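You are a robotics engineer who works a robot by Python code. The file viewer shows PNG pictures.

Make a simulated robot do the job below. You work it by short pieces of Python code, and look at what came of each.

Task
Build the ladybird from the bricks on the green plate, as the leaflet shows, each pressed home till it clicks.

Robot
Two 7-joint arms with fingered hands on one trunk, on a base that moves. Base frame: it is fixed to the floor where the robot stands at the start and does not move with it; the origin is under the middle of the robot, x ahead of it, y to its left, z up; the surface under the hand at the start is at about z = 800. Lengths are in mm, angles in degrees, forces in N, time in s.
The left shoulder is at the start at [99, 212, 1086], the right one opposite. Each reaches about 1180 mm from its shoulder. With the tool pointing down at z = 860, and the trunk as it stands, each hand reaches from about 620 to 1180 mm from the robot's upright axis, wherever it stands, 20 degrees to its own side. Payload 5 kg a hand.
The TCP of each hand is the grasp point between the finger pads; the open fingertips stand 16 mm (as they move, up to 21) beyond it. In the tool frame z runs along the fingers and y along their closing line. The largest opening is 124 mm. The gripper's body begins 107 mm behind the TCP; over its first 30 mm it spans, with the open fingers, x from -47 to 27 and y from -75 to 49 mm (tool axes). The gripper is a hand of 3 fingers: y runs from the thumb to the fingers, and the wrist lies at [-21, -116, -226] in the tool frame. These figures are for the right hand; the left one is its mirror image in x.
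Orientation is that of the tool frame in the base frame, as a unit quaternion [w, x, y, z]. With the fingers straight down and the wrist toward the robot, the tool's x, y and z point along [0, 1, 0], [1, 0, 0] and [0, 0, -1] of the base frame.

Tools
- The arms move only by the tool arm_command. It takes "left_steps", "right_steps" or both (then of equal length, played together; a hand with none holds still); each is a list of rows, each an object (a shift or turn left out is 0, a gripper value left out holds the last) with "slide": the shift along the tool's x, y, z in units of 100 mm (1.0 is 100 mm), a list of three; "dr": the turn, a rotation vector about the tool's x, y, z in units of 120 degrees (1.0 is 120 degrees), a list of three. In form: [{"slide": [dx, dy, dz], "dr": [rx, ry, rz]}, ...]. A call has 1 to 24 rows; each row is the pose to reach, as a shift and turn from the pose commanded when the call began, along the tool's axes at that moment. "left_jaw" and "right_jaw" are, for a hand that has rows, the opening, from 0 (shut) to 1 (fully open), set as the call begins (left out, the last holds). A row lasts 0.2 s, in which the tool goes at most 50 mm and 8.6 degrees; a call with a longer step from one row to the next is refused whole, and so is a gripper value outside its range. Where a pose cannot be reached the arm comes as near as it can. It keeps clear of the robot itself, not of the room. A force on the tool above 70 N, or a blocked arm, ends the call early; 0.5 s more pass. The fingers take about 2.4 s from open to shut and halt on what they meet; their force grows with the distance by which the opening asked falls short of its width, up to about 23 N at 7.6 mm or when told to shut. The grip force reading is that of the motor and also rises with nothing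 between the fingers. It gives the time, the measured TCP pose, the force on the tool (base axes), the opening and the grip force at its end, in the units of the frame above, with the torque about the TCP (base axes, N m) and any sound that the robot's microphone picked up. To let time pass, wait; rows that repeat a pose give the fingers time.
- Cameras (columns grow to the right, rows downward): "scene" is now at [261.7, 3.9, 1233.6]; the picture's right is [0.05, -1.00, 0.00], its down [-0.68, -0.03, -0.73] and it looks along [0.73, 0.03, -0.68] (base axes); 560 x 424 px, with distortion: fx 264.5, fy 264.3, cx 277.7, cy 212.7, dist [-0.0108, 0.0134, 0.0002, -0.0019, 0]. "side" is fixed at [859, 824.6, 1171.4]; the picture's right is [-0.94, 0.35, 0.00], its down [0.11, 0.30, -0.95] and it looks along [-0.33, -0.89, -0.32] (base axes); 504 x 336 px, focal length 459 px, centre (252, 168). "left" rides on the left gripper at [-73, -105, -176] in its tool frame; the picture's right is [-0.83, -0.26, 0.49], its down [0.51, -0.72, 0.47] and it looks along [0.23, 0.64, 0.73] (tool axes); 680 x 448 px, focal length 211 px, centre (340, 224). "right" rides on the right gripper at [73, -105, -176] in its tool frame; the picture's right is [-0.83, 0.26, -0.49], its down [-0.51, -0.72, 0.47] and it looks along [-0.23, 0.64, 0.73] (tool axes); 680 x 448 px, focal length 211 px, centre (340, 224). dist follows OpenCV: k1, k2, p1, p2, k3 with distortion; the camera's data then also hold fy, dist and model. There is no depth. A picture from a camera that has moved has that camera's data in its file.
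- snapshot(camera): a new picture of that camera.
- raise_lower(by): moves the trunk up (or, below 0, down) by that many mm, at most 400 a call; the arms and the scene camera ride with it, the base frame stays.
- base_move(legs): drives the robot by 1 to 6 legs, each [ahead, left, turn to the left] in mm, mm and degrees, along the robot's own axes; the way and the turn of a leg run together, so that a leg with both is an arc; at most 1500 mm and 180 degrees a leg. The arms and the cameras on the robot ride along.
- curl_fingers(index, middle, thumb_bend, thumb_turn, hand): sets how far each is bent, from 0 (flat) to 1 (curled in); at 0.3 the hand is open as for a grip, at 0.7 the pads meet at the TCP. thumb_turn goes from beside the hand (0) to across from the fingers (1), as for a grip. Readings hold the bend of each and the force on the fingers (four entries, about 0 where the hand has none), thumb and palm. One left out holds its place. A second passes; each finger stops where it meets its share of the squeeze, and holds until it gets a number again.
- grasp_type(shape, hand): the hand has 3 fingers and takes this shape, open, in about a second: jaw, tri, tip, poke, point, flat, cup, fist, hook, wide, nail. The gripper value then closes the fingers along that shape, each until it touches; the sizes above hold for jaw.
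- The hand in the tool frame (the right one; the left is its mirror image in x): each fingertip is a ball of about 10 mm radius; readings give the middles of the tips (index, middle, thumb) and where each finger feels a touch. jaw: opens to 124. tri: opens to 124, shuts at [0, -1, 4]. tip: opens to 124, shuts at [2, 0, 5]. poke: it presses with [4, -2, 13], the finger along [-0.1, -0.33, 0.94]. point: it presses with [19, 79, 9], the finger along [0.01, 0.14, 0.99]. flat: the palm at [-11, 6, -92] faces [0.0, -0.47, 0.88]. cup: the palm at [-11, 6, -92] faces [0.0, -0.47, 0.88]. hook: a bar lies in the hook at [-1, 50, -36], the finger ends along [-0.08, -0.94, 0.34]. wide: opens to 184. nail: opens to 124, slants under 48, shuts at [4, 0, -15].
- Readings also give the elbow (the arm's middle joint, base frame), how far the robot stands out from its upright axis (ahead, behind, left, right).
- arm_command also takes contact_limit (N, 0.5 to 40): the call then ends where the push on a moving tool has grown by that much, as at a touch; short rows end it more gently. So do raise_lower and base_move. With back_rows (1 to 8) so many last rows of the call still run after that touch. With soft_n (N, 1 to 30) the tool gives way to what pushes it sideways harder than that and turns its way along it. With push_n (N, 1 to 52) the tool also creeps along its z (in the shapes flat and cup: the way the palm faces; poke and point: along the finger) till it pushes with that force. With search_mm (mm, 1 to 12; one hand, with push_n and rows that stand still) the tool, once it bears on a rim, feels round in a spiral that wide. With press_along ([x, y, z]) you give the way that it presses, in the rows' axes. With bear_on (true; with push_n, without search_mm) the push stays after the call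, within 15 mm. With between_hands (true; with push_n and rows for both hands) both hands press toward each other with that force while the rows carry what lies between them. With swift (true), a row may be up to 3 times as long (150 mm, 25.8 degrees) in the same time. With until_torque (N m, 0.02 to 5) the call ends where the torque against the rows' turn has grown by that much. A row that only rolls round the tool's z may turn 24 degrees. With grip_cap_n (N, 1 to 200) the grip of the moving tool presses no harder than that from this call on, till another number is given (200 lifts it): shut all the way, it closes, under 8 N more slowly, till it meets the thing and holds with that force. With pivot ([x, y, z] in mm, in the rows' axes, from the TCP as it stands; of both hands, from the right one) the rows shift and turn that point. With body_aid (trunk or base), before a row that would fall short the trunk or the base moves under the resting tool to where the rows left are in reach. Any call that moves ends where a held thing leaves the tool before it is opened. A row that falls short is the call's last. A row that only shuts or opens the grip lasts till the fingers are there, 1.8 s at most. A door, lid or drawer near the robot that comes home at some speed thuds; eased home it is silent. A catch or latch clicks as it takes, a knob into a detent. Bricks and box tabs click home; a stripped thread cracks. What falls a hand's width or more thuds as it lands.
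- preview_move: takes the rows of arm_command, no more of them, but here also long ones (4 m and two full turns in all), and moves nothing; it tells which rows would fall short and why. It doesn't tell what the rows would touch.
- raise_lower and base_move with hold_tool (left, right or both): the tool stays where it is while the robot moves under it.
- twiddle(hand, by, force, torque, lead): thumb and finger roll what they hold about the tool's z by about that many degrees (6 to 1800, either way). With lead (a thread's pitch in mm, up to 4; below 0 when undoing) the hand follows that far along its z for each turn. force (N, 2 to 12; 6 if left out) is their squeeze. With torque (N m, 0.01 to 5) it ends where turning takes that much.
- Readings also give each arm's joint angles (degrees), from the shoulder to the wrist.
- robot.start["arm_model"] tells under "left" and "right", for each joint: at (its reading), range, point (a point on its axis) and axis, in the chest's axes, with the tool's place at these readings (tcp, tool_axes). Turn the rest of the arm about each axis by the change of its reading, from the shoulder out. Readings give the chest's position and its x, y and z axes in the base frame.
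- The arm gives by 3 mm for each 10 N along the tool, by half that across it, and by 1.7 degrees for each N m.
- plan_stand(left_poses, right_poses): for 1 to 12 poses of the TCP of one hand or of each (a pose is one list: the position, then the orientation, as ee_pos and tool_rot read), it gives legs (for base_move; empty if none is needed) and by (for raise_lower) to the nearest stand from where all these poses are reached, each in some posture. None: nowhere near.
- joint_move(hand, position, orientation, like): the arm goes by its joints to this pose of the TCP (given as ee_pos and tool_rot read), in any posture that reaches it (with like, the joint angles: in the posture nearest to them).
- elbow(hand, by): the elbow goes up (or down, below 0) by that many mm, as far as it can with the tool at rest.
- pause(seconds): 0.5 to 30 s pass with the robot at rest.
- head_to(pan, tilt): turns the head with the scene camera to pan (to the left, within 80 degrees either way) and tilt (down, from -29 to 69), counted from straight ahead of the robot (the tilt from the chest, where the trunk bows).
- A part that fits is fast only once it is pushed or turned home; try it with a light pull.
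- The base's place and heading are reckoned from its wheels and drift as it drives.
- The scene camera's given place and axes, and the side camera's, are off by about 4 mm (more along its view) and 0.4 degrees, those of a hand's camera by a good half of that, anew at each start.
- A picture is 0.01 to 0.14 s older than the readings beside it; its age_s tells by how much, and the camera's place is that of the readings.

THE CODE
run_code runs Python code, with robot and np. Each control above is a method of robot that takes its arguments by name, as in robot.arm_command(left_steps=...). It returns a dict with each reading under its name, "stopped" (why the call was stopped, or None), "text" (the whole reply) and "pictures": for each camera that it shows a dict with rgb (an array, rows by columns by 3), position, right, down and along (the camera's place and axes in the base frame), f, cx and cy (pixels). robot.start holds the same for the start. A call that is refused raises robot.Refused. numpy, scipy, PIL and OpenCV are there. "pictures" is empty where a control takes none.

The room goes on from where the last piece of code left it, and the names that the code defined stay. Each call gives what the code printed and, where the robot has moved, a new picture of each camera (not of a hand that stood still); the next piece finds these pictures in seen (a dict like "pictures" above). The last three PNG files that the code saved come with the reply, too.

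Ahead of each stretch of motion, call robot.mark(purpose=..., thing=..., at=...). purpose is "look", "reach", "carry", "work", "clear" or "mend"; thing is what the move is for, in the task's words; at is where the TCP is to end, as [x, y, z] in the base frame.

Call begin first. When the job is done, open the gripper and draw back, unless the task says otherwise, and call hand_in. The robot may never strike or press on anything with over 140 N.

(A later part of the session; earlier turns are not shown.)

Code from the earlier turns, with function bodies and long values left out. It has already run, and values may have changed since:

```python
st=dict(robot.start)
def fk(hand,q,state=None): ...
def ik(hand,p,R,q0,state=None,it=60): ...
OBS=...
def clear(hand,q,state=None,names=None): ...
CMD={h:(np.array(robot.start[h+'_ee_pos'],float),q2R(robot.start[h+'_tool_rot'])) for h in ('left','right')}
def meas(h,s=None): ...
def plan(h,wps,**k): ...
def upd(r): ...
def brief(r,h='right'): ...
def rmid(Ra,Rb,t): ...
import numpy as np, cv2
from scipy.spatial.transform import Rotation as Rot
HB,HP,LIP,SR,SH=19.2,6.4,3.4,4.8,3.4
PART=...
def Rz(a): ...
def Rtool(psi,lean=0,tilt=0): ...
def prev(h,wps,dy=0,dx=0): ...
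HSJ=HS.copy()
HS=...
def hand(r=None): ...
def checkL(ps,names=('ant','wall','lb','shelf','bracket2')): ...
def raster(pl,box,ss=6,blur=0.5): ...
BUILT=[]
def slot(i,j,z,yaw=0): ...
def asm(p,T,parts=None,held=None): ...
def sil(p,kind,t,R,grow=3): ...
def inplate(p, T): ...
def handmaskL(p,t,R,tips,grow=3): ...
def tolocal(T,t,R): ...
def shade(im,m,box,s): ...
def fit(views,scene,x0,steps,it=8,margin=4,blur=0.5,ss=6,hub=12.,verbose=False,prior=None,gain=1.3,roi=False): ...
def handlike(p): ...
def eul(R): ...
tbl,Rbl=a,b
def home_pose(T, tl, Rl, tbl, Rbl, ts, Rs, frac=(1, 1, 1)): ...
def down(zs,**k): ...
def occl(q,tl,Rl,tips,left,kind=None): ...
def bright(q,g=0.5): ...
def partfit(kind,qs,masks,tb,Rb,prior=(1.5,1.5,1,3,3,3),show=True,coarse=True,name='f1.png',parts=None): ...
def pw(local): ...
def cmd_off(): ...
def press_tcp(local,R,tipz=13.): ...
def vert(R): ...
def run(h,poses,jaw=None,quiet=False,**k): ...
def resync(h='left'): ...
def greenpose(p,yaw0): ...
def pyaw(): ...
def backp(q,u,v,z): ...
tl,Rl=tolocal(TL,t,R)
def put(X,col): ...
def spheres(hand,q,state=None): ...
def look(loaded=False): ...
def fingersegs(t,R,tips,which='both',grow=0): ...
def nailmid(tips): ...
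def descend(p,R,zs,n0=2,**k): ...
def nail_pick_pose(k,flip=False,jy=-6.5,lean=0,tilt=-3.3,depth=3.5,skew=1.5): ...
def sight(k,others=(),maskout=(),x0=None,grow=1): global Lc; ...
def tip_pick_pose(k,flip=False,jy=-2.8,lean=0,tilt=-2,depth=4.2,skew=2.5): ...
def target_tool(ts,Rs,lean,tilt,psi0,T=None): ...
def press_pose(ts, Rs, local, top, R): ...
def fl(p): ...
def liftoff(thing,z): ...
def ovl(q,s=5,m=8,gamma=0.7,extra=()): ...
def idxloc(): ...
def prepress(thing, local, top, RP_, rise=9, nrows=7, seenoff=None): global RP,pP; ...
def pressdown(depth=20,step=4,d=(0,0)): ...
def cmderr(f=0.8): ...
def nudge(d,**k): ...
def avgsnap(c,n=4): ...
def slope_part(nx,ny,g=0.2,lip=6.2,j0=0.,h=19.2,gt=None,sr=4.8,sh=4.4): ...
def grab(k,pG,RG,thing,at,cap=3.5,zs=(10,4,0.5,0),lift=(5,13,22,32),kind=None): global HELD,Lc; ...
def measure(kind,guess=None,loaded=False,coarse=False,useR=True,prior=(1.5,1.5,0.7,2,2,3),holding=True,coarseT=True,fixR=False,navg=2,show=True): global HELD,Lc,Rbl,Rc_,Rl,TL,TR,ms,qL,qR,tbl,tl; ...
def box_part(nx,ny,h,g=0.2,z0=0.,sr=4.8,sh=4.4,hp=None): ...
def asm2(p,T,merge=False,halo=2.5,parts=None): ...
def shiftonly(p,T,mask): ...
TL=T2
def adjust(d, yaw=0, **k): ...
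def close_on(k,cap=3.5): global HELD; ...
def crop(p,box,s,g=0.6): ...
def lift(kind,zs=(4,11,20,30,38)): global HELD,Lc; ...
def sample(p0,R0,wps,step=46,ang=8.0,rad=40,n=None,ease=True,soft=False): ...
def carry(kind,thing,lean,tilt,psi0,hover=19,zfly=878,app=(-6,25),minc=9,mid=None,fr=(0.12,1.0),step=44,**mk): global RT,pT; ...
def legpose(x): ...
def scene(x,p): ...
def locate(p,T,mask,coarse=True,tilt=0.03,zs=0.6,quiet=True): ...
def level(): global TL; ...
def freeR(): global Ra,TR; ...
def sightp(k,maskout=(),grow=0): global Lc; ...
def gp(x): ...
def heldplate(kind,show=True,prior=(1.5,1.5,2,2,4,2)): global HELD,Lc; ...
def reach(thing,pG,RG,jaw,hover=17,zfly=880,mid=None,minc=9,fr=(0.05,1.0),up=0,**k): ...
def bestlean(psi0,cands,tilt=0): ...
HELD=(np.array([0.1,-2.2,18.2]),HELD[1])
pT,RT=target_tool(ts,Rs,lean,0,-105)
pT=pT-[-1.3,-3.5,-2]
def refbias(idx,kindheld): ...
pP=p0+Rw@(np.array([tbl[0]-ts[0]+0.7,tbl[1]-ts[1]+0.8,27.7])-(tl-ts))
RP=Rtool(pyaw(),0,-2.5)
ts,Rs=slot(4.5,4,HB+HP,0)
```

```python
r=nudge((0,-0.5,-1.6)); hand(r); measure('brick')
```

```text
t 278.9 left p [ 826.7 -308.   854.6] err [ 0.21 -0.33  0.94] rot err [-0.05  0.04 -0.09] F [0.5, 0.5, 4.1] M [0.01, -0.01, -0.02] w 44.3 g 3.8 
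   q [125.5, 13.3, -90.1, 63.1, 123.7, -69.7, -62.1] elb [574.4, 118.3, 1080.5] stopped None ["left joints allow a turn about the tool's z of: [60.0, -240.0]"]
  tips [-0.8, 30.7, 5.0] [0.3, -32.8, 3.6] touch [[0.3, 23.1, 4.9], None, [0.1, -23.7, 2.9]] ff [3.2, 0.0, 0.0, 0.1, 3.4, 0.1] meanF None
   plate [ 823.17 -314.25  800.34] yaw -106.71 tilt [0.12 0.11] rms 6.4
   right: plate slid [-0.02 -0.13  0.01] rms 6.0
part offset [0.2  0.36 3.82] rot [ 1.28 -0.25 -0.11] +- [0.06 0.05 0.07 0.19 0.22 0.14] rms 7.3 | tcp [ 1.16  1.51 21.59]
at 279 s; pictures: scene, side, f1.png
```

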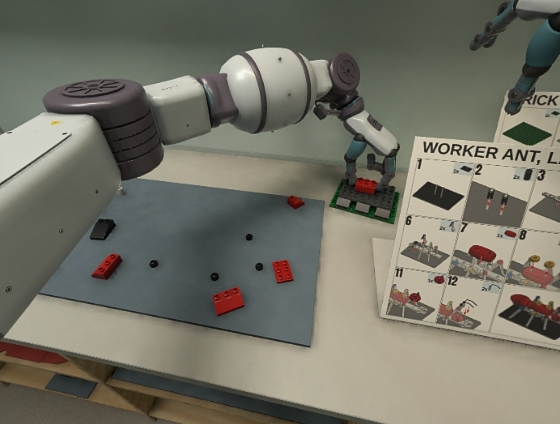

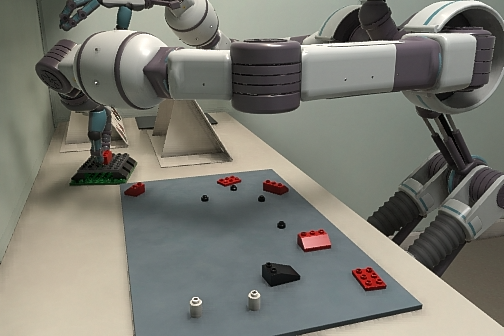

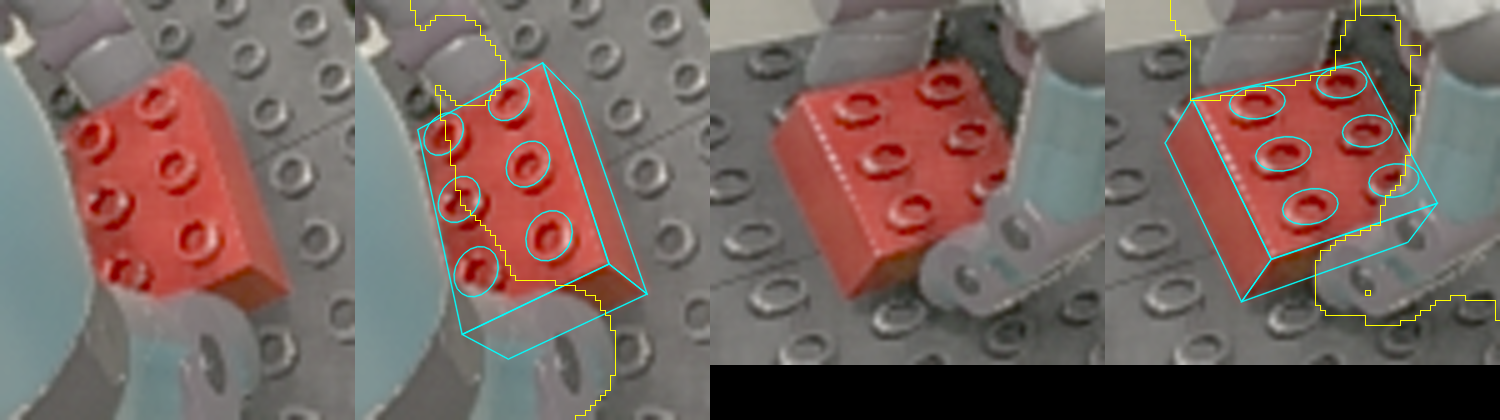

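```python
def release(jaw,top,clear_=7.5,unload=0.0):
    # open a little, then rise till the nails are over the part's studs
    p0,R0=CMD['left']
    r=run('left',[(p0+[0,0,unload],R0)],jaw=jaw,quiet=True)
    ez=meas('left')[0][2]-CMD['left'][0][2]
    z=800+ts[2]+3.5+top+17.3+clear_+1.5; p0=CMD['left'][0]
    r=run('left',[(np.r_[p0[:2],p0[2]+(z-p0[2])*f],R0) for f in (0.3,0.75,1)]); return r
def press2(thing,loc,top,RP_,depth=18,nclose=6,step=4.5,cap=8):
    # loc: where the TCP is to stand over the part (part axes); shuts the tips on the way and presses
    global pP,RP
    RP=RP_; p0,R0=CMD['left']; err=(TL[0]+TL[1]@tl)-p0; err[2]=0
    pP=pw(ts+Rs@np.array([loc[0],loc[1],0]))-err; pP[2]=800+ts[2]+3.4+top+18.5
    ps=[(np.r_[p0[:2]+(pP-p0)[:2]*min(1,(i+1)/4),p0[2]-(0 if i<nclose-2 else 1.0*(i-nclose+3))],rmid(R0,RP,min(1,(i+1)/4))) for i in range(nclose)]
    z0=ps[-1][0][2]; n=int(np.ceil((z0-pP[2]+depth)/step))
    ps+=[(np.r_[pP[:2],z0-(z0-pP[2]+depth)*(i+1)/n],RP) for i in range(n)]
    print('touch pose',pP)
    if checkL(ps)<8: print('NOT RUN'); return None
    robot.mark(purpose='work',thing=thing,at=fl(pP-[0,0,4]))
    r=run('left',ps,jaw=0.0,grip_cap_n=cap); hand(r); return r
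robot.mark(purpose='work',thing='red 2x3 brick',at=fl(pw(ts)+[0,0,38]))
r=release(0.42,HB,unload=0.8); measure('brick',guess=(tbl,Rbl),holding=False)
```

```text
t 281.5 left p [ 826.1 -308.   880.8] err [-0.39 -0.33 -0.2 ] rot err [-0.05  0.04 -0.09] F [-0.5, -0.3, 1.3] M [-0.01, -0.03, -0.01] w 51.8 g 0.1 
   q [127.6, 13.3, -90.2, 63.2, 125.1, -70.7, -61.2] elb [573.2, 119.8, 1096.3] stopped None ["left joints allow a turn about the tool's z of: [60.0, -210.0]"]
   plate [ 822.98 -313.71  800.98] yaw -106.67 tilt [0.1  0.15] rms 6.3
   right: plate slid [-0.03  0.1  -0.01] rms 6.0
part offset [0.13 0.39 3.75] rot [ 1.27 -0.27 -0.1 ] +- [0.05 0.05 0.07 0.17 0.18 0.12] rms 7.1 | tcp [ 2.07  1.38 47.84]
at 281 s; pictures: scene, left, side, f1.png
```

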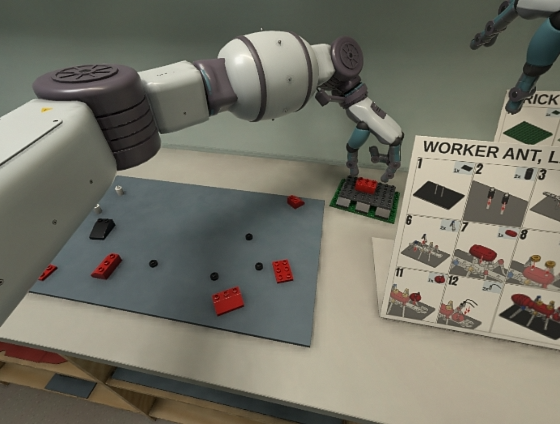

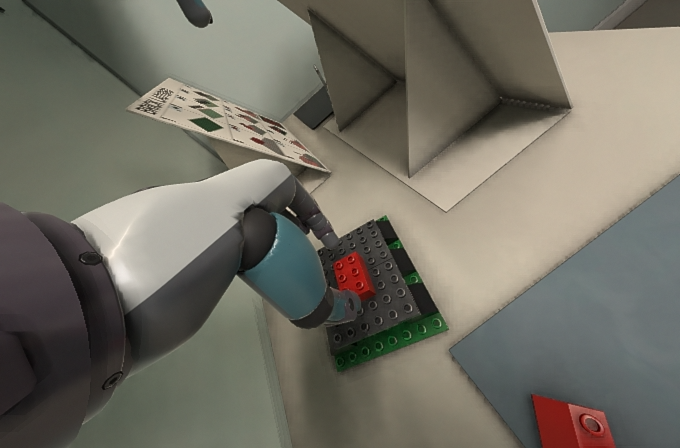

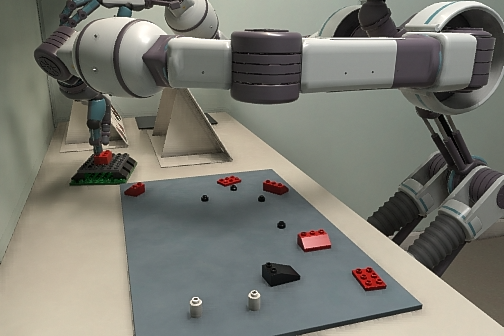

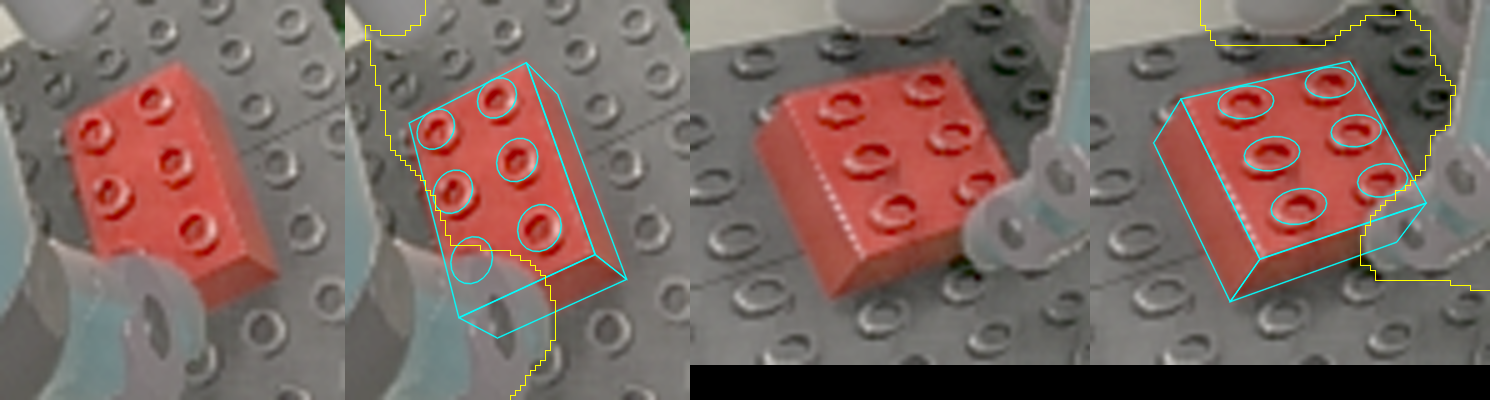

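```python
r=press2('red 2x3 brick',(1.2,1.9),HB,Rtool(pyaw(),0,-2.5),depth=20); measure('brick',guess=(tbl-[0,0,3],Rs),holding=False,prior=(1.5,1.5,3,2,2,2))
```

```text
touch pose [ 827.09 -307.2   873.1 ]
12 rows {'ant': (94, 9), 'lb': (175, 5), 'wall': (53, 10), 'shelf': (196, 14), 'bracket2': (131, 14)} right arm 148 elbow z 1079 q [126.  14. -90.  64. 124. -69. -63.] ikerr 0.0
t 284.3 left p [ 825.9 -305.5  871. ] err [-1.19  1.7  17.9 ] rot err [ 0.27 -0.98  0.25] F [-1.5, 6.9, 32.8] M [0.46, -0.22, 0.07] w 0.1 g 7.8 
   q [126.3, 13.9, -89.4, 64.2, 123.4, -69.4, -62.3] elb [573.9, 125.2, 1083.0] stopped None ["left joints allow a turn about the tool's z of: [70.0, -240.0]", 'heard: click']
  tips [-3.2, 4.8, 5.1] [0.3, -9.9, 3.3] touch [None, None, [3.2, -10.8, 13.6]] ff [0.0, 0.0, 0.0, 0.0, 38.5, 0.1] meanF None
   plate [ 822.73 -313.95  800.59] yaw -106.70 tilt [0.05 0.11] rms 6.0
   right: plate slid [ 1.01 -0.67  0.03] rms 5.9
part offset [0.07 0.22 0.41] rot [ 2.02  0.38 -0.44] +- [0.08 0.07 0.12 0.26 0.29 0.2 ] rms 8.1 | tcp [-0.71  0.9  38.25]
at 284 s; pictures: scene, right, left, side, f1.png
```

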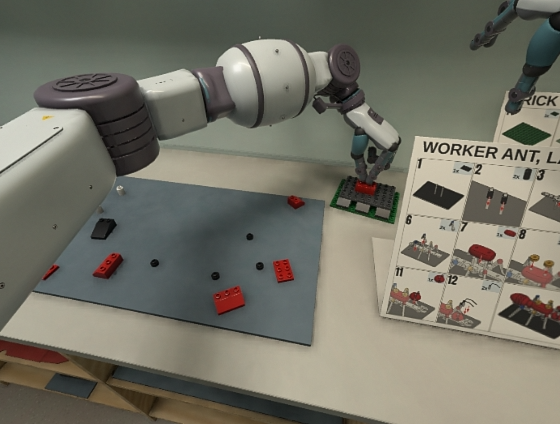

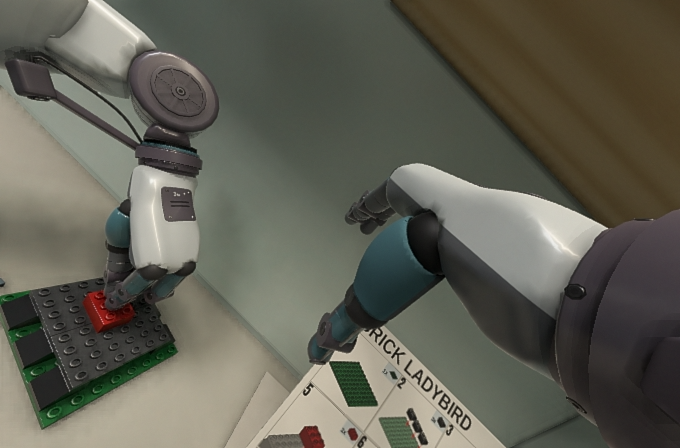

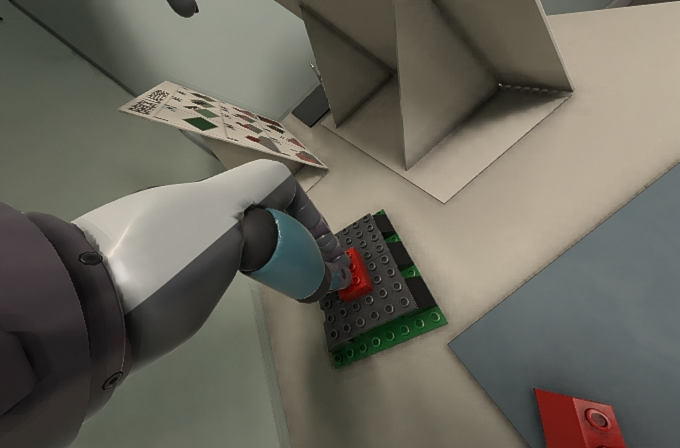

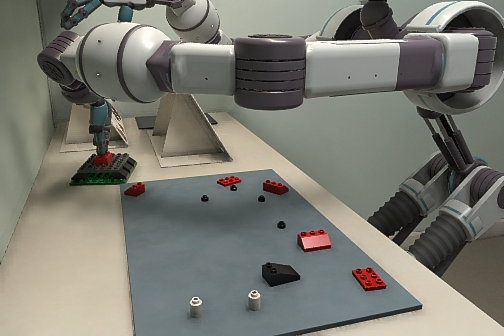

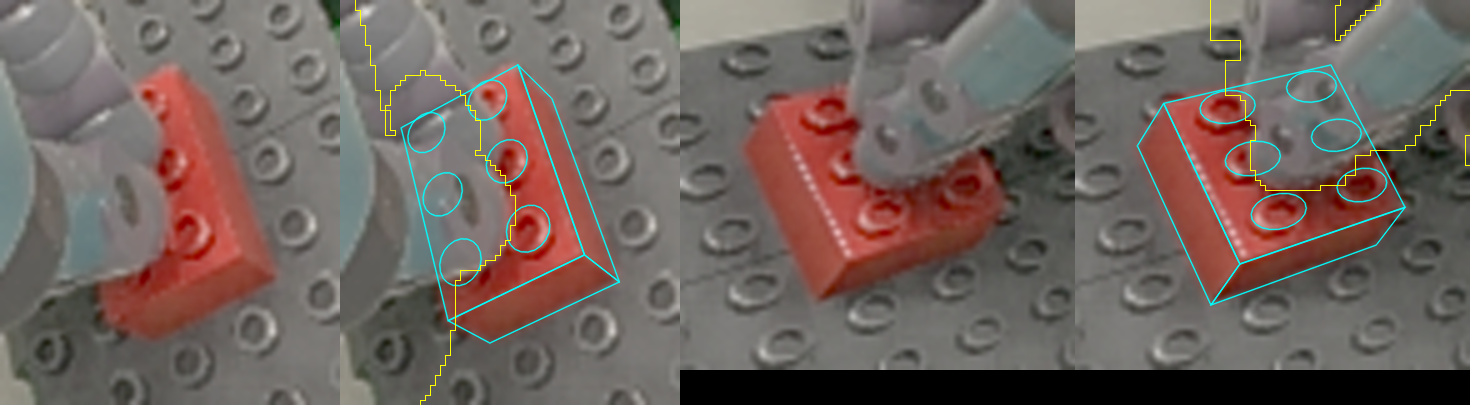

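```python
BUILT.append(('brick',ts,Rs))
print({k:v for k,v in PART['side'].items() if k!='faces'})
print({k:v for k,v in PART['head'].items() if k!='faces'})
pG,RG=tip_pick_pose('side1',flip=True,jy=-2.8,tilt=-1,skew=0.8,depth=4.2); print(pG)
p0,R0=CMD['left']
for dx in (0,-40,-70):
    print(dx,prev('left',[(p0+[0,0,45],R0),(pG+[0,0,50],RG),(pG,RG)],dx=dx))
print(robot.plan_stand(left_poses=[list(map(float,np.r_[pG,np.roll(Rot.from_matrix(RG).as_quat(),1)]))])['text'])
print(OBS)
```

```text
{'cyl': [(-16.0, -8, 18.45, 4.8, 5.0), (0.0, -8, 18.45, 4.8, 5.0), (16.0, -8, 18.45, 4.8, 5.0)], 'h': 19.2, 'size': (48, 32)}
{'cyl': [(-8.0, -16, 18.45, 4.8, 5.0), (8.0, -16, 18.45, 4.8, 5.0)], 'h': 19.2, 'size': (32, 48)}
[485.   -41.17 826.22]
0 left hand would fall short: row 2, 3 (row 2: joint 4 at its end (1 is at the shoulder); short by 11.0 mm and 1.0 degrees; the last pose is in reach with the trunk moved by 50.0 mm; with body_aid the robot looks for a place from which the rows are in reach)
left fingertips at the last pose, as now bent (base frame): [[485.0, -48.0, 819.0], [493.0, -30.0, 891.0], [480.0, -32.0, 821.0]]
-40 every row is in reach
left fingertips at the last pose, as now bent (base frame): [[525.0, -48.0, 819.0], [533.0, -30.0, 891.0], [520.0, -32.0, 821.0]]
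-70 every row is in reach
left fingertips at the last pose, as now bent (base frame): [[555.0, -48.0, 819.0], [563.0, -30.0, 891.0], [550.0, -32.0, 821.0]]
legs: []
by: 100.0
{'ant': array([[   -0.05,    -1.  ,    -0.01,  -701.31],
       [    0.04,     1.  ,     0.  ,   276.55],
       [   -0.  ,    -1.  ,    -0.  ,  -745.  ],
       [   -0.88,     0.04,     0.47,    78.47],
       [   -0.88,     0.04,     0.47,    77.9 ],
       [   -0.  ,     1.  ,     0.03,   277.01],
       [    0.  ,     0.  ,    -1.  ,   800.  ],
       [    0.  ,     0.  ,    -1.  ,   800.  ],
       [    0.99,    -0.05,     0.12,  -794.92],
       [    0.99,    -0.05,     0.12,  -794.92],
       [    0.  ,    -0.  ,     1.  , -1068.  ],
       [    0.  ,    -0.  ,     1.  , -1068.  ]]), 'lb': array([[   -0.04,    -1.  ,    -0.01,  -964.03],
       [    0.03,     1.  ,     0.  ,   518.02],
       [   -0.  ,    -1.  ,    -0.  , -1008.  ],
       [    0.99,    -0.04,     0.09, -1027.23],
       [    0.99,    -0.03,     0.1 , -1030.29],
       [   -0.87,     0.04,     0.49,   274.6 ],
       [   -0.86,     0.03,     0.5 ,   254.6 ],
       [   -0.  ,     1.  ,     0.02,   524.81],
       [    0.  ,     0.  ,    -1.  ,   800.  ],
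       [    0.  ,     0.  ,    -1.  ,   800.  ],
       [    0.  ,    -0.  ,     1.  , -1065.  ],
       [    0.  ,    -0.  ,     1.  , -1065.  ]]), 'wall': array([[  -1.  ,    0.05,    0.  , 1004.  ]]), 'table': array([[   -1.  ,     0.05,    -0.  ,   364.6 ],
       [   -1.  ,     0.05,    -0.  ,   364.6 ],
       [    0.  ,    -0.  ,    -1.  ,    -0.  ],
       [    0.  ,    -0.  ,    -1.  ,    -0.  ],
       [    0.  ,     1.  ,     0.  , -1200.  ],
       [    0.  ,     1.  ,     0.  , -1200.  ],
       [   -0.  ,    -1.  ,    -0.  , -1400.  ],
       [   -0.  ,    -1.  ,    -0.  , -1400.  ],
       [    0.  ,    -0.  ,     1.  ,  -803.  ],
       [    0.  ,    -0.  ,     1.  ,  -803.  ],
       [    1.  ,    -0.05,    -0.  , -1063.83],
       [    1.  ,    -0.05,    -0.  , -1063.83]]), 'shelf': array([[    0.,     0.,    -1.,  1380.],
       [    0.,     0.,    -1.,  1380.],
       [   -0.,     1.,    -0.,  -350.],
       [   -0.,     1.,    -0.,  -350.],
       [    1.,     0.,     0., -1100.],
       [    1.,     0.,     0., -1100.],
       [   -1.,     0.,    -0.,   735.],
       [   -1.,     0.,    -0.,   735.],
       [   -0.,    -1.,     0., -1150.],
       [   -0.,    -1.,     0., -1150.],
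       [    0.,     0.,     1., -1700.],
       [    0.,     0.,     1., -1700.]]), 'bracket': array([[   -0.  ,    -0.  ,     1.  , -1380.  ],
       [   -0.  ,    -0.  ,     1.  , -1380.  ],
       [    0.  ,     1.  ,    -0.  ,   840.  ],
       [    0.  ,     1.  ,    -0.  ,   840.  ],
       [    0.  ,     1.  ,    -0.  ,   840.  ],
       [   -1.  ,    -0.  ,    -0.  ,   760.  ],
       [   -1.  ,    -0.  ,    -0.  ,   760.  ],
       [    1.  ,    -0.  ,    -0.  , -1000.  ],
       [    1.  ,    -0.  ,    -0.  , -1000.  ],
       [   -0.  ,    -1.  ,    -0.  ,  -880.  ],
       [   -0.  ,    -1.  ,    -0.  ,  -880.  ],
       [   -0.  ,    -1.  ,    -0.  ,  -880.  ],
       [   -0.58,    -0.  ,    -0.82,  1552.92],
       [   -0.58,    -0.  ,    -0.82,  1552.92],
       [   -0.  ,     0.  ,    -1.  ,  1230.  ],
       [   -0.  ,     0.  ,    -1.  ,  1230.  ]]), 'swall': array([[    0.07,     1.  ,     0.  ,   922.74],
       [    0.07,     1.  ,     0.  ,   922.74],
       [    0.  ,     0.  ,    -1.  ,    -0.  ],
       [    0.  ,     0.  ,    -1.  ,    -0.  ],
       [    1.  ,    -0.  ,     0.  , -1200.  ],
       [    1.  ,    -0.  ,     0.  , -1200.  ],
       [   -1.  ,    -0.  ,    -0.  , -1000.  ],
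       [   -1.  ,    -0.  ,    -0.  , -1000.  ],
       [   -0.  ,    -0.  ,     1.  , -2500.  ],
       [   -0.  ,    -0.  ,     1.  , -2500.  ],
       [   -0.07,    -1.  ,    -0.  , -1421.52],
       [   -0.07,    -1.  ,    -0.  , -1421.52]]), 'posts': array([[   0.,    0.,   -1.,  800.],
       [   0.,    0.,   -1.,  800.],
       [  -0.,    1.,   -0.,  820.],
       [  -0.,    1.,   -0.,  820.],
       [   1.,    0.,    0., -590.],
       [   1.,    0.,    0., -590.],
       [  -1.,    0.,   -0.,  500.],
       [  -1.,    0.,   -0.,  500.],
       [  -0.,   -1.,    0., -870.],
       [  -0.,   -1.,    0., -870.],
       [   0.,    0.,    1., -895.],
       [   0.,    0.,    1., -895.]]), 'bracket2': array([[    0.,     0.,     1., -1380.],
       [    0.,     0.,     1., -1380.],
       [   -0.,    -1.,     0.,    90.],
       [   -0.,    -1.,     0.,    90.],
       [   -1.,    -0.,    -0.,   985.],
       [   -1.,    -0.,    -0.,   985.],
       [    1.,    -0.,    -0., -1020.],
       [    1.,    -0.,    -0., -1020.],
       [   -0.,     1.,     0.,  -125.],
       [   -0.,     1.,     0.,  -125.],
       [   -0.,    -0.,    -1.,  1240.],
       [   -0.,    -0.,    -1.,  1240.]]), 'mat': array([[  -0.,   -0.,   -1.,  700.],
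       [  -0.,   -0.,   -1.,  700.],
       [   0.,   -1.,    0., -200.],
       [   0.,   -1.,    0., -200.],
       [   1.,   -0.,   -0., -820.],
       [   1.,   -0.,   -0., -820.],
       [  -1.,   -0.,   -0.,  440.],
       [  -1.,   -0.,   -0.,  440.],
       [   0.,    1.,   -0., -410.],
       [   0.,    1.,   -0., -410.],
       [  -0.,   -0.,    1., -828.],
       [  -0.,   -0.,    1., -828.]])}
at 284 s; pictures: scene, side
```

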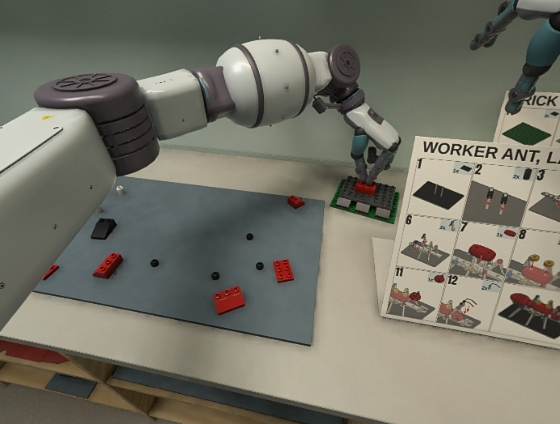

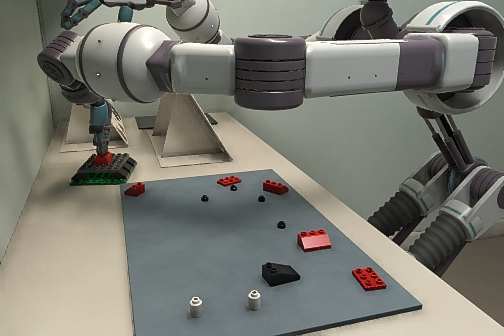

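```python
import copy
def rclear(q,state=None):
    global HS; hs=HS; HS=HSJ; c=clear('right',q,state,('ant','lb','wall','swall','shelf','bracket','posts','table')); HS=hs; return c
qr=np.array(st['right_joint angles']); print('now',rclear(qr))
s2=copy.deepcopy({k:st[k] for k in ('chest axes','chest position')}); s2['chest position'][0]-=55
print('rigid back',rclear(qr,s2))
pr,Rr,pts,_=fk('right',qr); print(pts.round(0))
q2,e=ik('right',pr+[55,0,0],Rr,qr); print('held',q2.round(0),e,rclear(q2,s2),fk('right',q2,s2)[2].round(0))
```

```text
now {'ant': (65, 14), 'lb': (76, 1), 'wall': (89, 1), 'table': (145, 12), 'shelf': (79, 10), 'bracket': (200, 15), 'swall': (80, 12), 'posts': (87, 12)}
rigid back {'ant': (30, 5), 'lb': (99, 1), 'wall': (144, 1), 'table': (145, 12), 'shelf': (104, 11), 'bracket': (218, 15), 'swall': (76, 12), 'posts': (142, 12)}
[[  94. -292. 1085.]
 [  94. -376. 1085.]
 [ 157. -503. 1063.]
 [ 333. -788. 1028.]
 [ 437. -716. 1101.]
 [ 600. -514. 1251.]
 [ 651. -507. 1231.]]
held [ 108.   57.  -45.  108. -131.   64. -155.] 0.01449454871629902 {'ant': (66, 6), 'lb': (76, 1), 'wall': (89, 1), 'table': (140, 12), 'shelf': (79, 10), 'bracket': (205, 15), 'swall': (102, 12), 'posts': (106, 12)} [[  39. -292. 1085.]
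 [  39. -376. 1085.]
 [ 113. -497. 1061.]
 [ 314. -764. 1023.]
 [ 424. -701. 1095.]
 [ 600. -514. 1251.]
 [ 651. -507. 1231.]]
at 284 s; pictures: none, as the robot has not moved
```

```python
liftoff('red 2x3 brick',897)
b0=np.array(st['robot x, y, heading']); pm0=meas('left')[0]
robot.mark(purpose='reach',thing='red 3-wide slope (near side)',at=fl(CMD['left'][0]-[55,0,0]))
r=upd(robot.base_move(legs=[[-55,0,0]],hold_tool='right')); brief(r,'left'); brief(r,'right')
b1=np.array(st['robot x, y, heading']); print(b0,b1,meas('left')[0]-pm0,st['chest position'])
```

```text
t 287.1 left p [ 772.  -306.6  894.7] err [-55.09   0.6   -2.3 ] rot err [ 0.03 -0.26 -0.12] F [0.5, 0.7, 0.1] M [-0.01, 0.0, 0.0] w 0.1 g 8.1 
   q [127.6, 13.9, -88.5, 63.9, 124.4, -71.1, -61.6] elb [517.8, 122.5, 1099.4] stopped None []
t 287.1 right p [ 817.5 -474.  1114.6] err [1.9 0.9 0.3] rot err [-0.08 -0.06  0.05] F [-0.1, -0.1, 0.1] M [0.02, -0.02, -0.02] w 123.7 g 0.1 
   q [108.0, 56.9, -45.0, 107.8, -131.2, 64.2, -154.7] elb [318.3, -767.1, 1023.0] stopped None []
[   0.6 -167.1    0.2] [ -55.3 -165.1   -0.4] [-54.4   0.9   0.2] [28.0, -165.3, 1097.2]
at 287 s; pictures: scene, right, left, side
```

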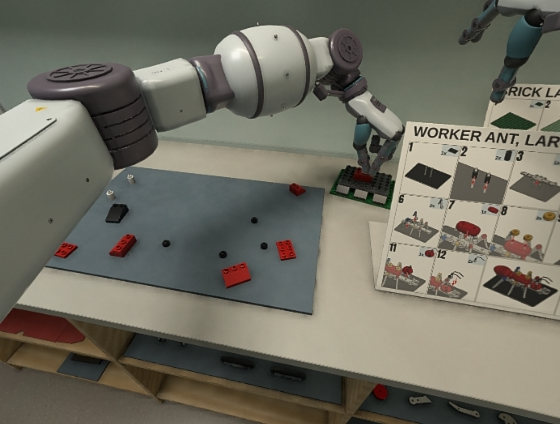

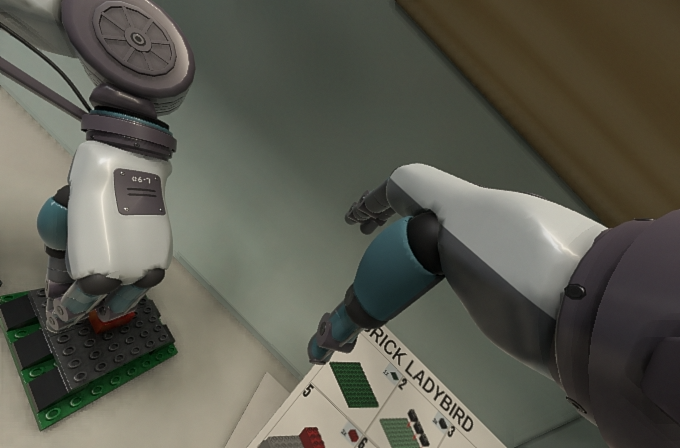

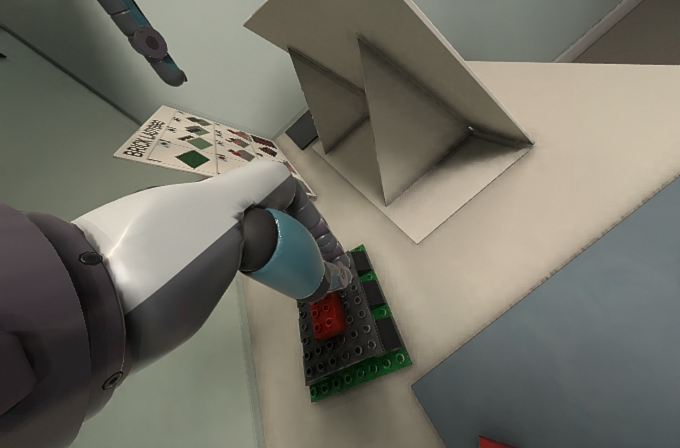

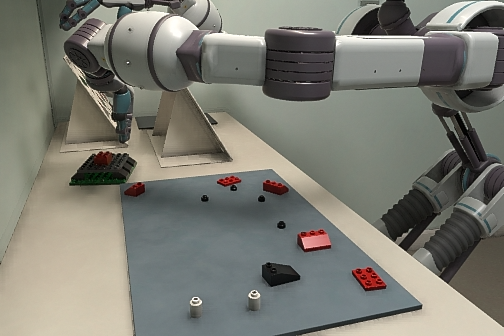

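```python
CMD['left']=(CMD['left'][0]+[-54.6,0.9,0],CMD['left'][1]); CMD['right']=meas('right')
pG,RG=tip_pick_pose('side1',flip=True,jy=-2.8,tilt=-1,skew=0.8,depth=4.4)
print(prev('left',[(pG+[0,0,50],RG),(pG,RG)]))
r=reach('red 3-wide slope (near side)',pG,RG,0.52,hover=22,zfly=893,mid=[(np.array([700,-170,890.]),rmid(CMD['left'][1],RG,0.35),50)])
if r: sight('side1'); freeR()
```

```text
every row is in reach
left fingertips at the last pose, as now bent (base frame): [[485.0, -49.0, 818.0], [493.0, -32.0, 894.0], [481.0, -34.0, 820.0]]
11 rows {'ant': (24, 7), 'lb': (194, 5), 'wall': (130, 10), 'shelf': (170, 14), 'bracket2': (166, 15)} right arm 161 elbow z 1101 q [ 140.   67. -108.  138.   80.  -46.   16.] ikerr 0.0
t 289.7 left p [485.8 -43.3 845.1] err [ 0.8  -2.13 -2.92] rot err [-0.24 -0.26  0.03] F [-0.1, -0.4, 0.1] M [-0.01, -0.04, -0.01] w 64.0 g 0.0 
   q [136.8, 67.4, -105.0, 138.2, 78.7, -46.3, 16.3] elb [262.3, 471.4, 1120.5] stopped None ["left joints allow a turn about the tool's z of: [200.0, -20.0]"]
  tips [-0.1, 41.6, 5.2] [-0.2, -43.5, 4.2] touch None ff [0.0, 0.0, 0.0, 0.0, 0.1, 0.1] meanF None
side1 [483.09 -41.05 121.04] was [481.3 -42.4 120.5] rms 5.0 tool-cmd [ 0.56 -2.09 -3.27]
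   plate [ 822.63 -320.85  801.55] yaw -107.39 tilt [0.35 0.34] rms 6.2
at 290 s; pictures: scene, left, side, f1.png
```

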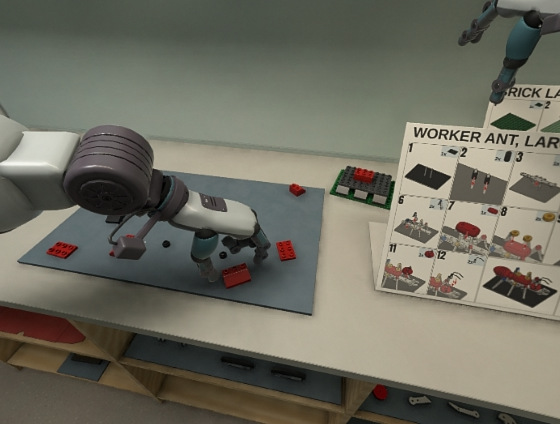

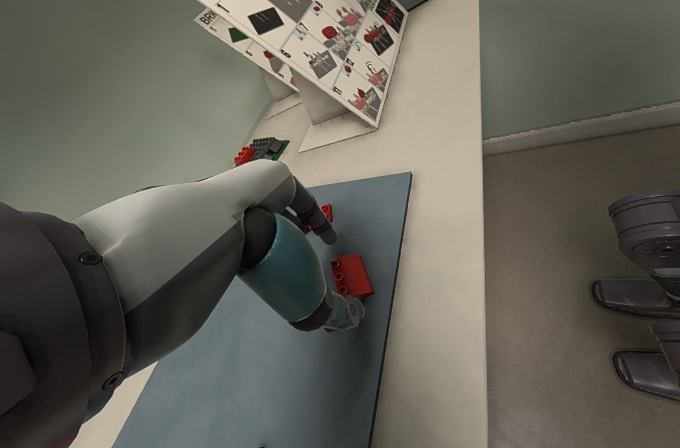

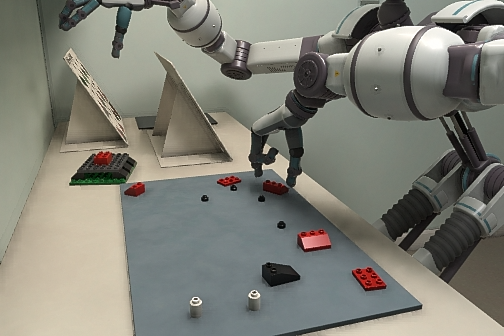

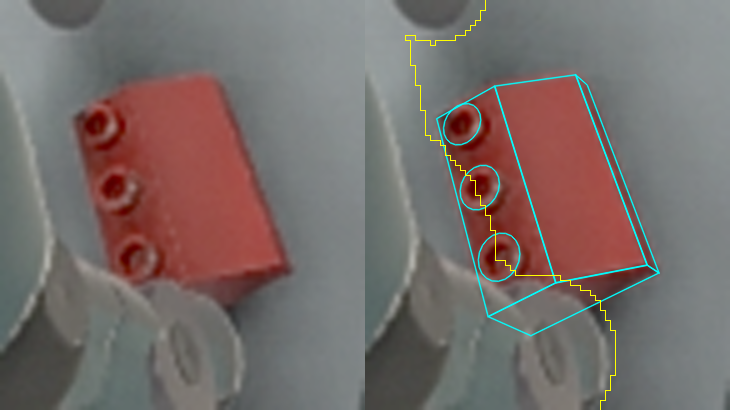

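```python
pG,RG=tip_pick_pose('side1',flip=True,jy=-3.0,tilt=-1,skew=0.8,depth=4.6); pG=pG-RG@np.array([0.6,0,0])
e=cmderr(0.7); r=descend(pG-e,RG,(13,5,0)); d=meas('left')[0]-pG; print('vs true target',d)
if abs(d[2])<1.3 and np.linalg.norm(d[:2])<1.8: r,mid=close_on('side1',3.5)
```

```text
t 290.7 left p [486.6 -39.7 824.4] err [ 0.56 -1.17 -3.71] rot err [-0.02 -0.2  -0.37] F [-0.4, 0.0, 3.0] M [0.13, 0.07, 0.04] w 64.3 g 0.1 
   q [135.1, 67.5, -106.7, 137.9, 75.5, -44.8, 17.1] elb [261.0, 472.9, 1111.6] stopped None ["left joints allow a turn about the tool's z of: [200.0, -20.0]"]
  tips [-0.1, 41.6, 5.2] [-0.2, -43.5, 4.2] touch None ff [0.0, 0.0, 0.0, 0.0, 0.1, 0.0] meanF None
  above target [ 0.56 -1.17 -3.71]
vs true target [ 0.17  0.29 -1.42]
at 291 s; pictures: scene, left, side
```

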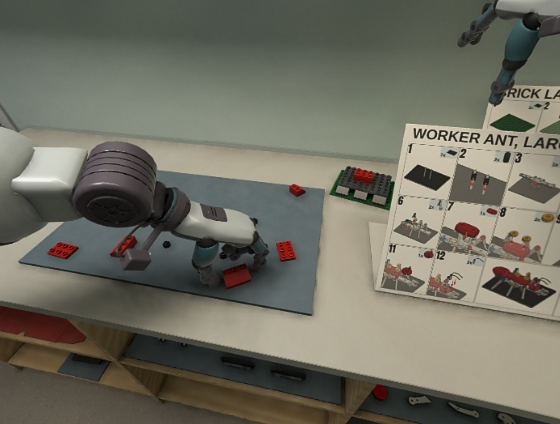

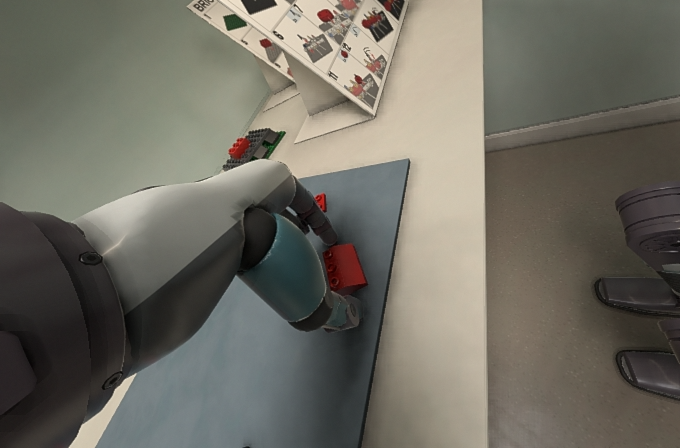

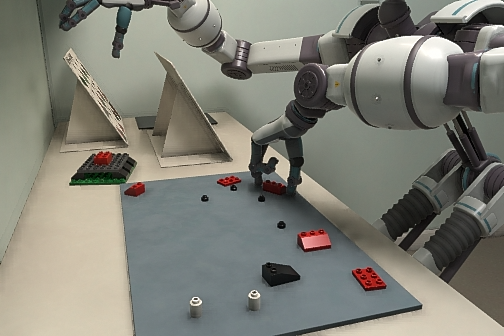

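```python
r=run('left',[(CMD['left'][0]+[0,0,1.9],CMD['left'][1])]); print(meas('left')[0]-pG)
r,mid=close_on('side1',3.5)
```

```text
t 291.3 left p [485.8 -40.2 827.4] err [-0.24 -1.67 -2.61] rot err [-0.02 -0.2  -0.37] F [0.3, 0.3, 1.0] M [0.03, 0.03, 0.02] w 64.3 g 0.1 
   q [135.2, 67.5, -106.5, 137.9, 75.8, -45.0, 17.0] elb [262.2, 472.7, 1113.2] stopped None ["left joints allow a turn about the tool's z of: [200.0, -20.0]"]
[-0.63 -0.21  1.58]
t 293.0 left p [485.9 -40.2 827.7] err [-0.14 -1.67 -2.31] rot err [-0.02 -0.2  -0.37] F [0.1, 1.4, 1.6] M [0.02, 0.04, 0.01] w 42.6 g 3.6 
   q [135.3, 67.6, -106.5, 137.9, 75.8, -45.0, 17.0] elb [262.2, 472.7, 1113.2] stopped None ["left joints allow a turn about the tool's z of: [200.0, -20.0]"]
  tips [-0.8, 30.9, 5.5] [0.0, -34.4, 4.2] touch [[-0.5, 23.1, 5.0], None, [-0.1, -25.0, 4.0]] ff [2.7, 0.0, 0.0, 0.1, 2.6, 0.1] meanF [-0.08, 0.07, 0.27]
held at [-3.31 -0.48 21.03] tips mid [-0.4  -1.75  4.85] apart 65.3
at 293 s; pictures: scene, left, side
```

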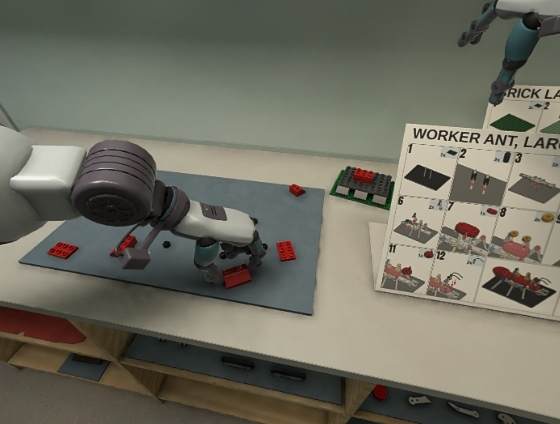

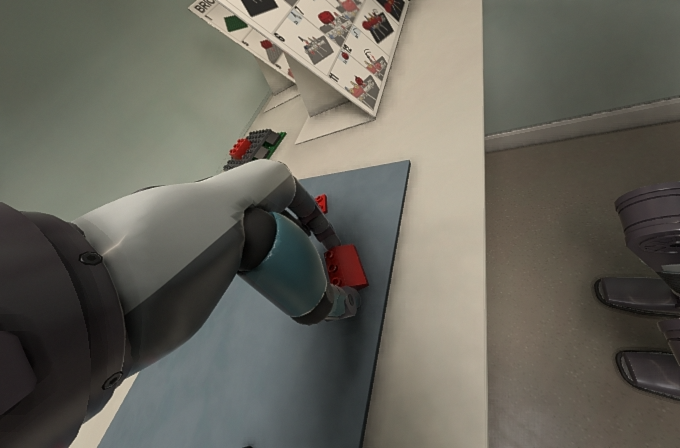

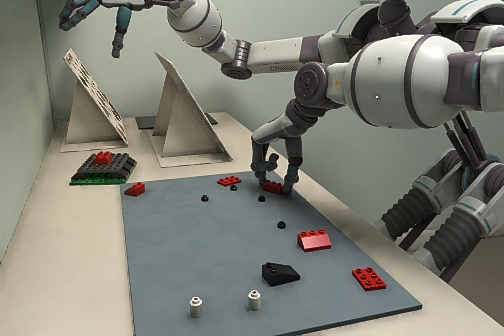

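```python
ts,Rs=slot(4.5,2,HB+HP,180)
robot.mark(purpose='carry',thing='red 3-wide slope (near side)',at=fl(pw(ts)+[0,0,25]))
r=lift('side',zs=(3,9,18,28,36))
def carry2(kind,thing,lean,tilt,psi0,hover=14,off=(0,0),zfly=878,app=(-6,25),minc=9,mid=None,fr=(0.12,1.0),step=34,go=True,**mk):
    global pT,RT
    pT,RT=target_tool(ts,Rs,lean,tilt,psi0); print('target',pT,eul(Rz(-pyaw())@RT@HELD[1]@Rs.T))
    pH=pT+Rz(pyaw())@np.array([off[0],off[1],hover])
    p0,R0=CMD['left']; d=pT-p0; L=np.linalg.norm(d[:2]); f=min(0.3,60/L); zf=max(zfly,pT[2]+hover+22)
    ps=plan('left',[(np.r_[p0[:2]+f*d[:2],zf],rmid(R0,RT,fr[0]),40)]+[(np.r_[m[0],m[1],zf],rmid(R0,RT,m[2]),70) for m in (mid or [])]+[(np.r_[pH[:2]+app,zf-3],rmid(R0,RT,fr[1]),22),(pH,RT)],soft=True,step=step)
    c=checkL(ps)
    if c<minc or len(ps)>24 or not go: print('NOT RUN'); return None
    robot.mark(purpose='carry',thing=thing,at=fl(pT+[0,0,5]))
    r=run('left',ps); hand(r)
    if not r['stopped']: measure(kind,**mk)
    return r
for l in (-2,0,2): carry2('side','',l,-1,pyaw(),off=(0,-3),app=(-14,16),mid=[(690,-170,0.6)],go=False)
```

```text
t 294.5 left p [486.5 -40.  863. ] err [ 0.46 -1.47 -3.01] rot err [-0.02 -0.2  -0.37] F [-0.1, -0.6, 0.2] M [0.02, -0.03, 0.03] w 45.1 g 3.6 
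   q [137.8, 68.0, -103.5, 138.3, 81.2, -47.8, 15.8] elb [255.7, 476.1, 1125.2] stopped None ["left joints allow a turn about the tool's z of: [200.0, -20.0]"]
  tips [-0.8, 30.9, 5.5] [-0.5, -34.1, 3.4] touch [[-0.9, 22.3, 5.0], None, [-0.5, -24.4, 3.6]] ff [3.1, 0.1, 0.1, 0.0, 3.1, 0.0] meanF None
held fit [ 0.33  0.55  1.42  0.67 -0.47 -0.44] +- [0.12 0.09 0.18 0.32 0.22 0.14] rms 3.9
[482.61 -41.57 844.2 ] [  0.81   0.41 120.54]
HELD [-4.01 -0.9  19.59] expected [-3.31 -0.48 21.03]
target [ 798.74 -298.9   852.05] [-2.76  0.62  0.01]
16 rows {'ant': (29, 5), 'lb': (183, 5), 'wall': (82, 10), 'shelf': (169, 14), 'bracket2': (138, 15)} right arm 168 elbow z 1087 q [126.  11. -90.  56. 124. -74. -64.] ikerr 0.2
NOT RUN
target [ 798.09 -298.71  852.2 ] [-0.76  0.66  0.  ]
16 rows {'ant': (29, 5), 'lb': (184, 5), 'wall': (90, 10), 'shelf': (169, 14), 'bracket2': (143, 15)} right arm 170 elbow z 1088 q [126.  12. -90.  59. 123. -72. -64.] ikerr 0.2
NOT RUN
target [ 797.43 -298.53  852.33] [ 1.24  0.69 -0.01]
16 rows {'ant': (30, 5), 'lb': (184, 5), 'wall': (98, 10), 'shelf': (169, 14), 'bracket2': (143, 15)} right arm 173 elbow z 1088 q [126.  13. -90.  61. 122. -70. -64.] ikerr 0.2
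NOT RUN
at 294 s; pictures: scene, left, side, a.png
```

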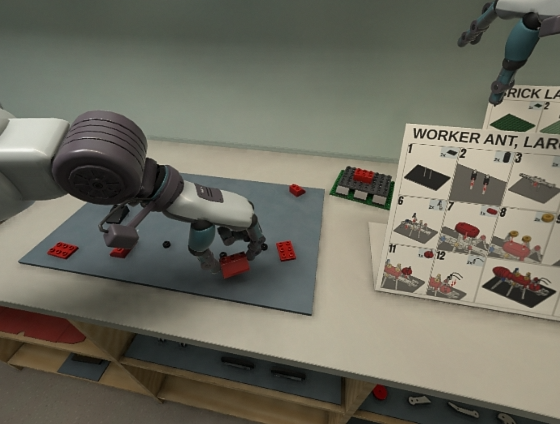

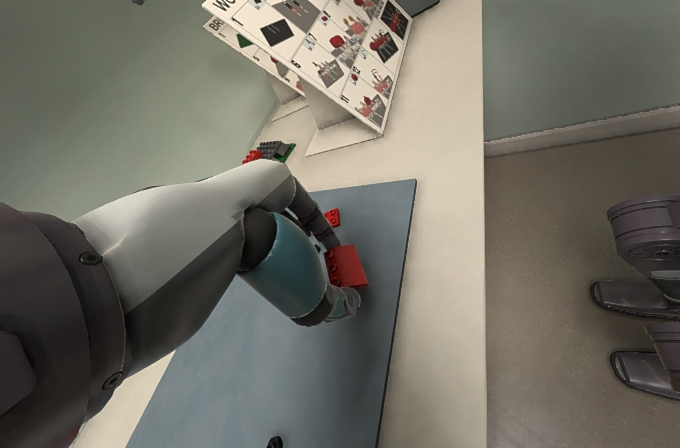

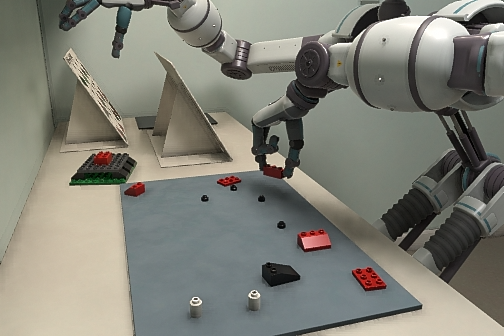

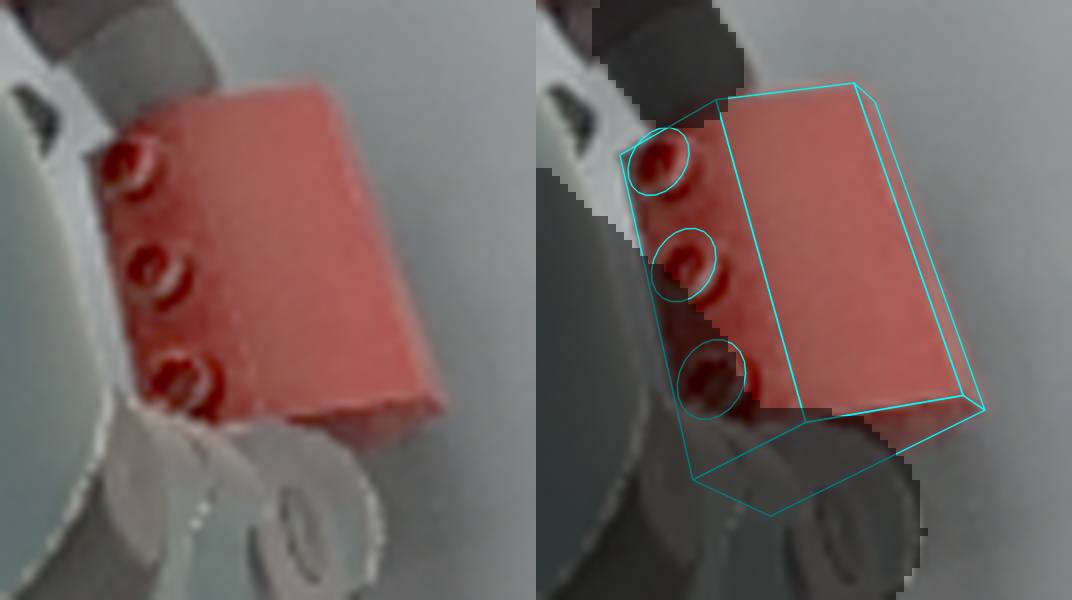

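```python
r=carry2('side','red 3-wide slope (near side)',0.3,-1,pyaw(),hover=15,off=(1,-5),app=(-14,16),mid=[(690,-170,0.6)])
```

```text
target [ 797.99 -298.69  852.22] [-0.46  0.66  0.  ]
16 rows {'ant': (30, 5), 'lb': (183, 5), 'wall': (93, 10), 'shelf': (168, 14), 'bracket2': (142, 15)} right arm 170 elbow z 1088 q [126.  13. -90.  60. 123. -71. -64.] ikerr 0.2
t 298.0 left p [ 793.3 -299.9  863.2] err [ 0.39 -1.69 -4.02] rot err [-0.24 -0.04 -0.17] F [-0.2, 0.1, -0.6] M [0.01, -0.02, -0.03] w 45.1 g 4.1 
   q [126.1, 12.7, -89.1, 60.2, 122.8, -71.1, -63.6] elb [518.7, 113.7, 1080.9] stopped None ["left joints allow a turn about the tool's z of: [50.0, -230.0]"]
  tips [-0.8, 30.9, 5.5] [-0.5, -34.1, 3.4] touch [[-1.5, 22.1, 5.1], None, [-0.5, -25.5, 4.0]] ff [3.0, 0.1, 0.0, 0.0, 2.9, 0.0] meanF None
   plate [ 824.06 -316.51  798.6 ] yaw -106.65 tilt [0.18 0.16] rms 6.6
   right: plate slid [-0.19 -0.08 -0.01] rms 5.9
part offset [ 0.36 -6.07 13.83] rot [-0.36  0.29  0.13] +- [0.04 0.04 0.07 0.26 0.2  0.12] rms 6.2 | tcp [ 1.41 -2.34 32.39]
at 298 s; pictures: scene, left, side, f1.png
```

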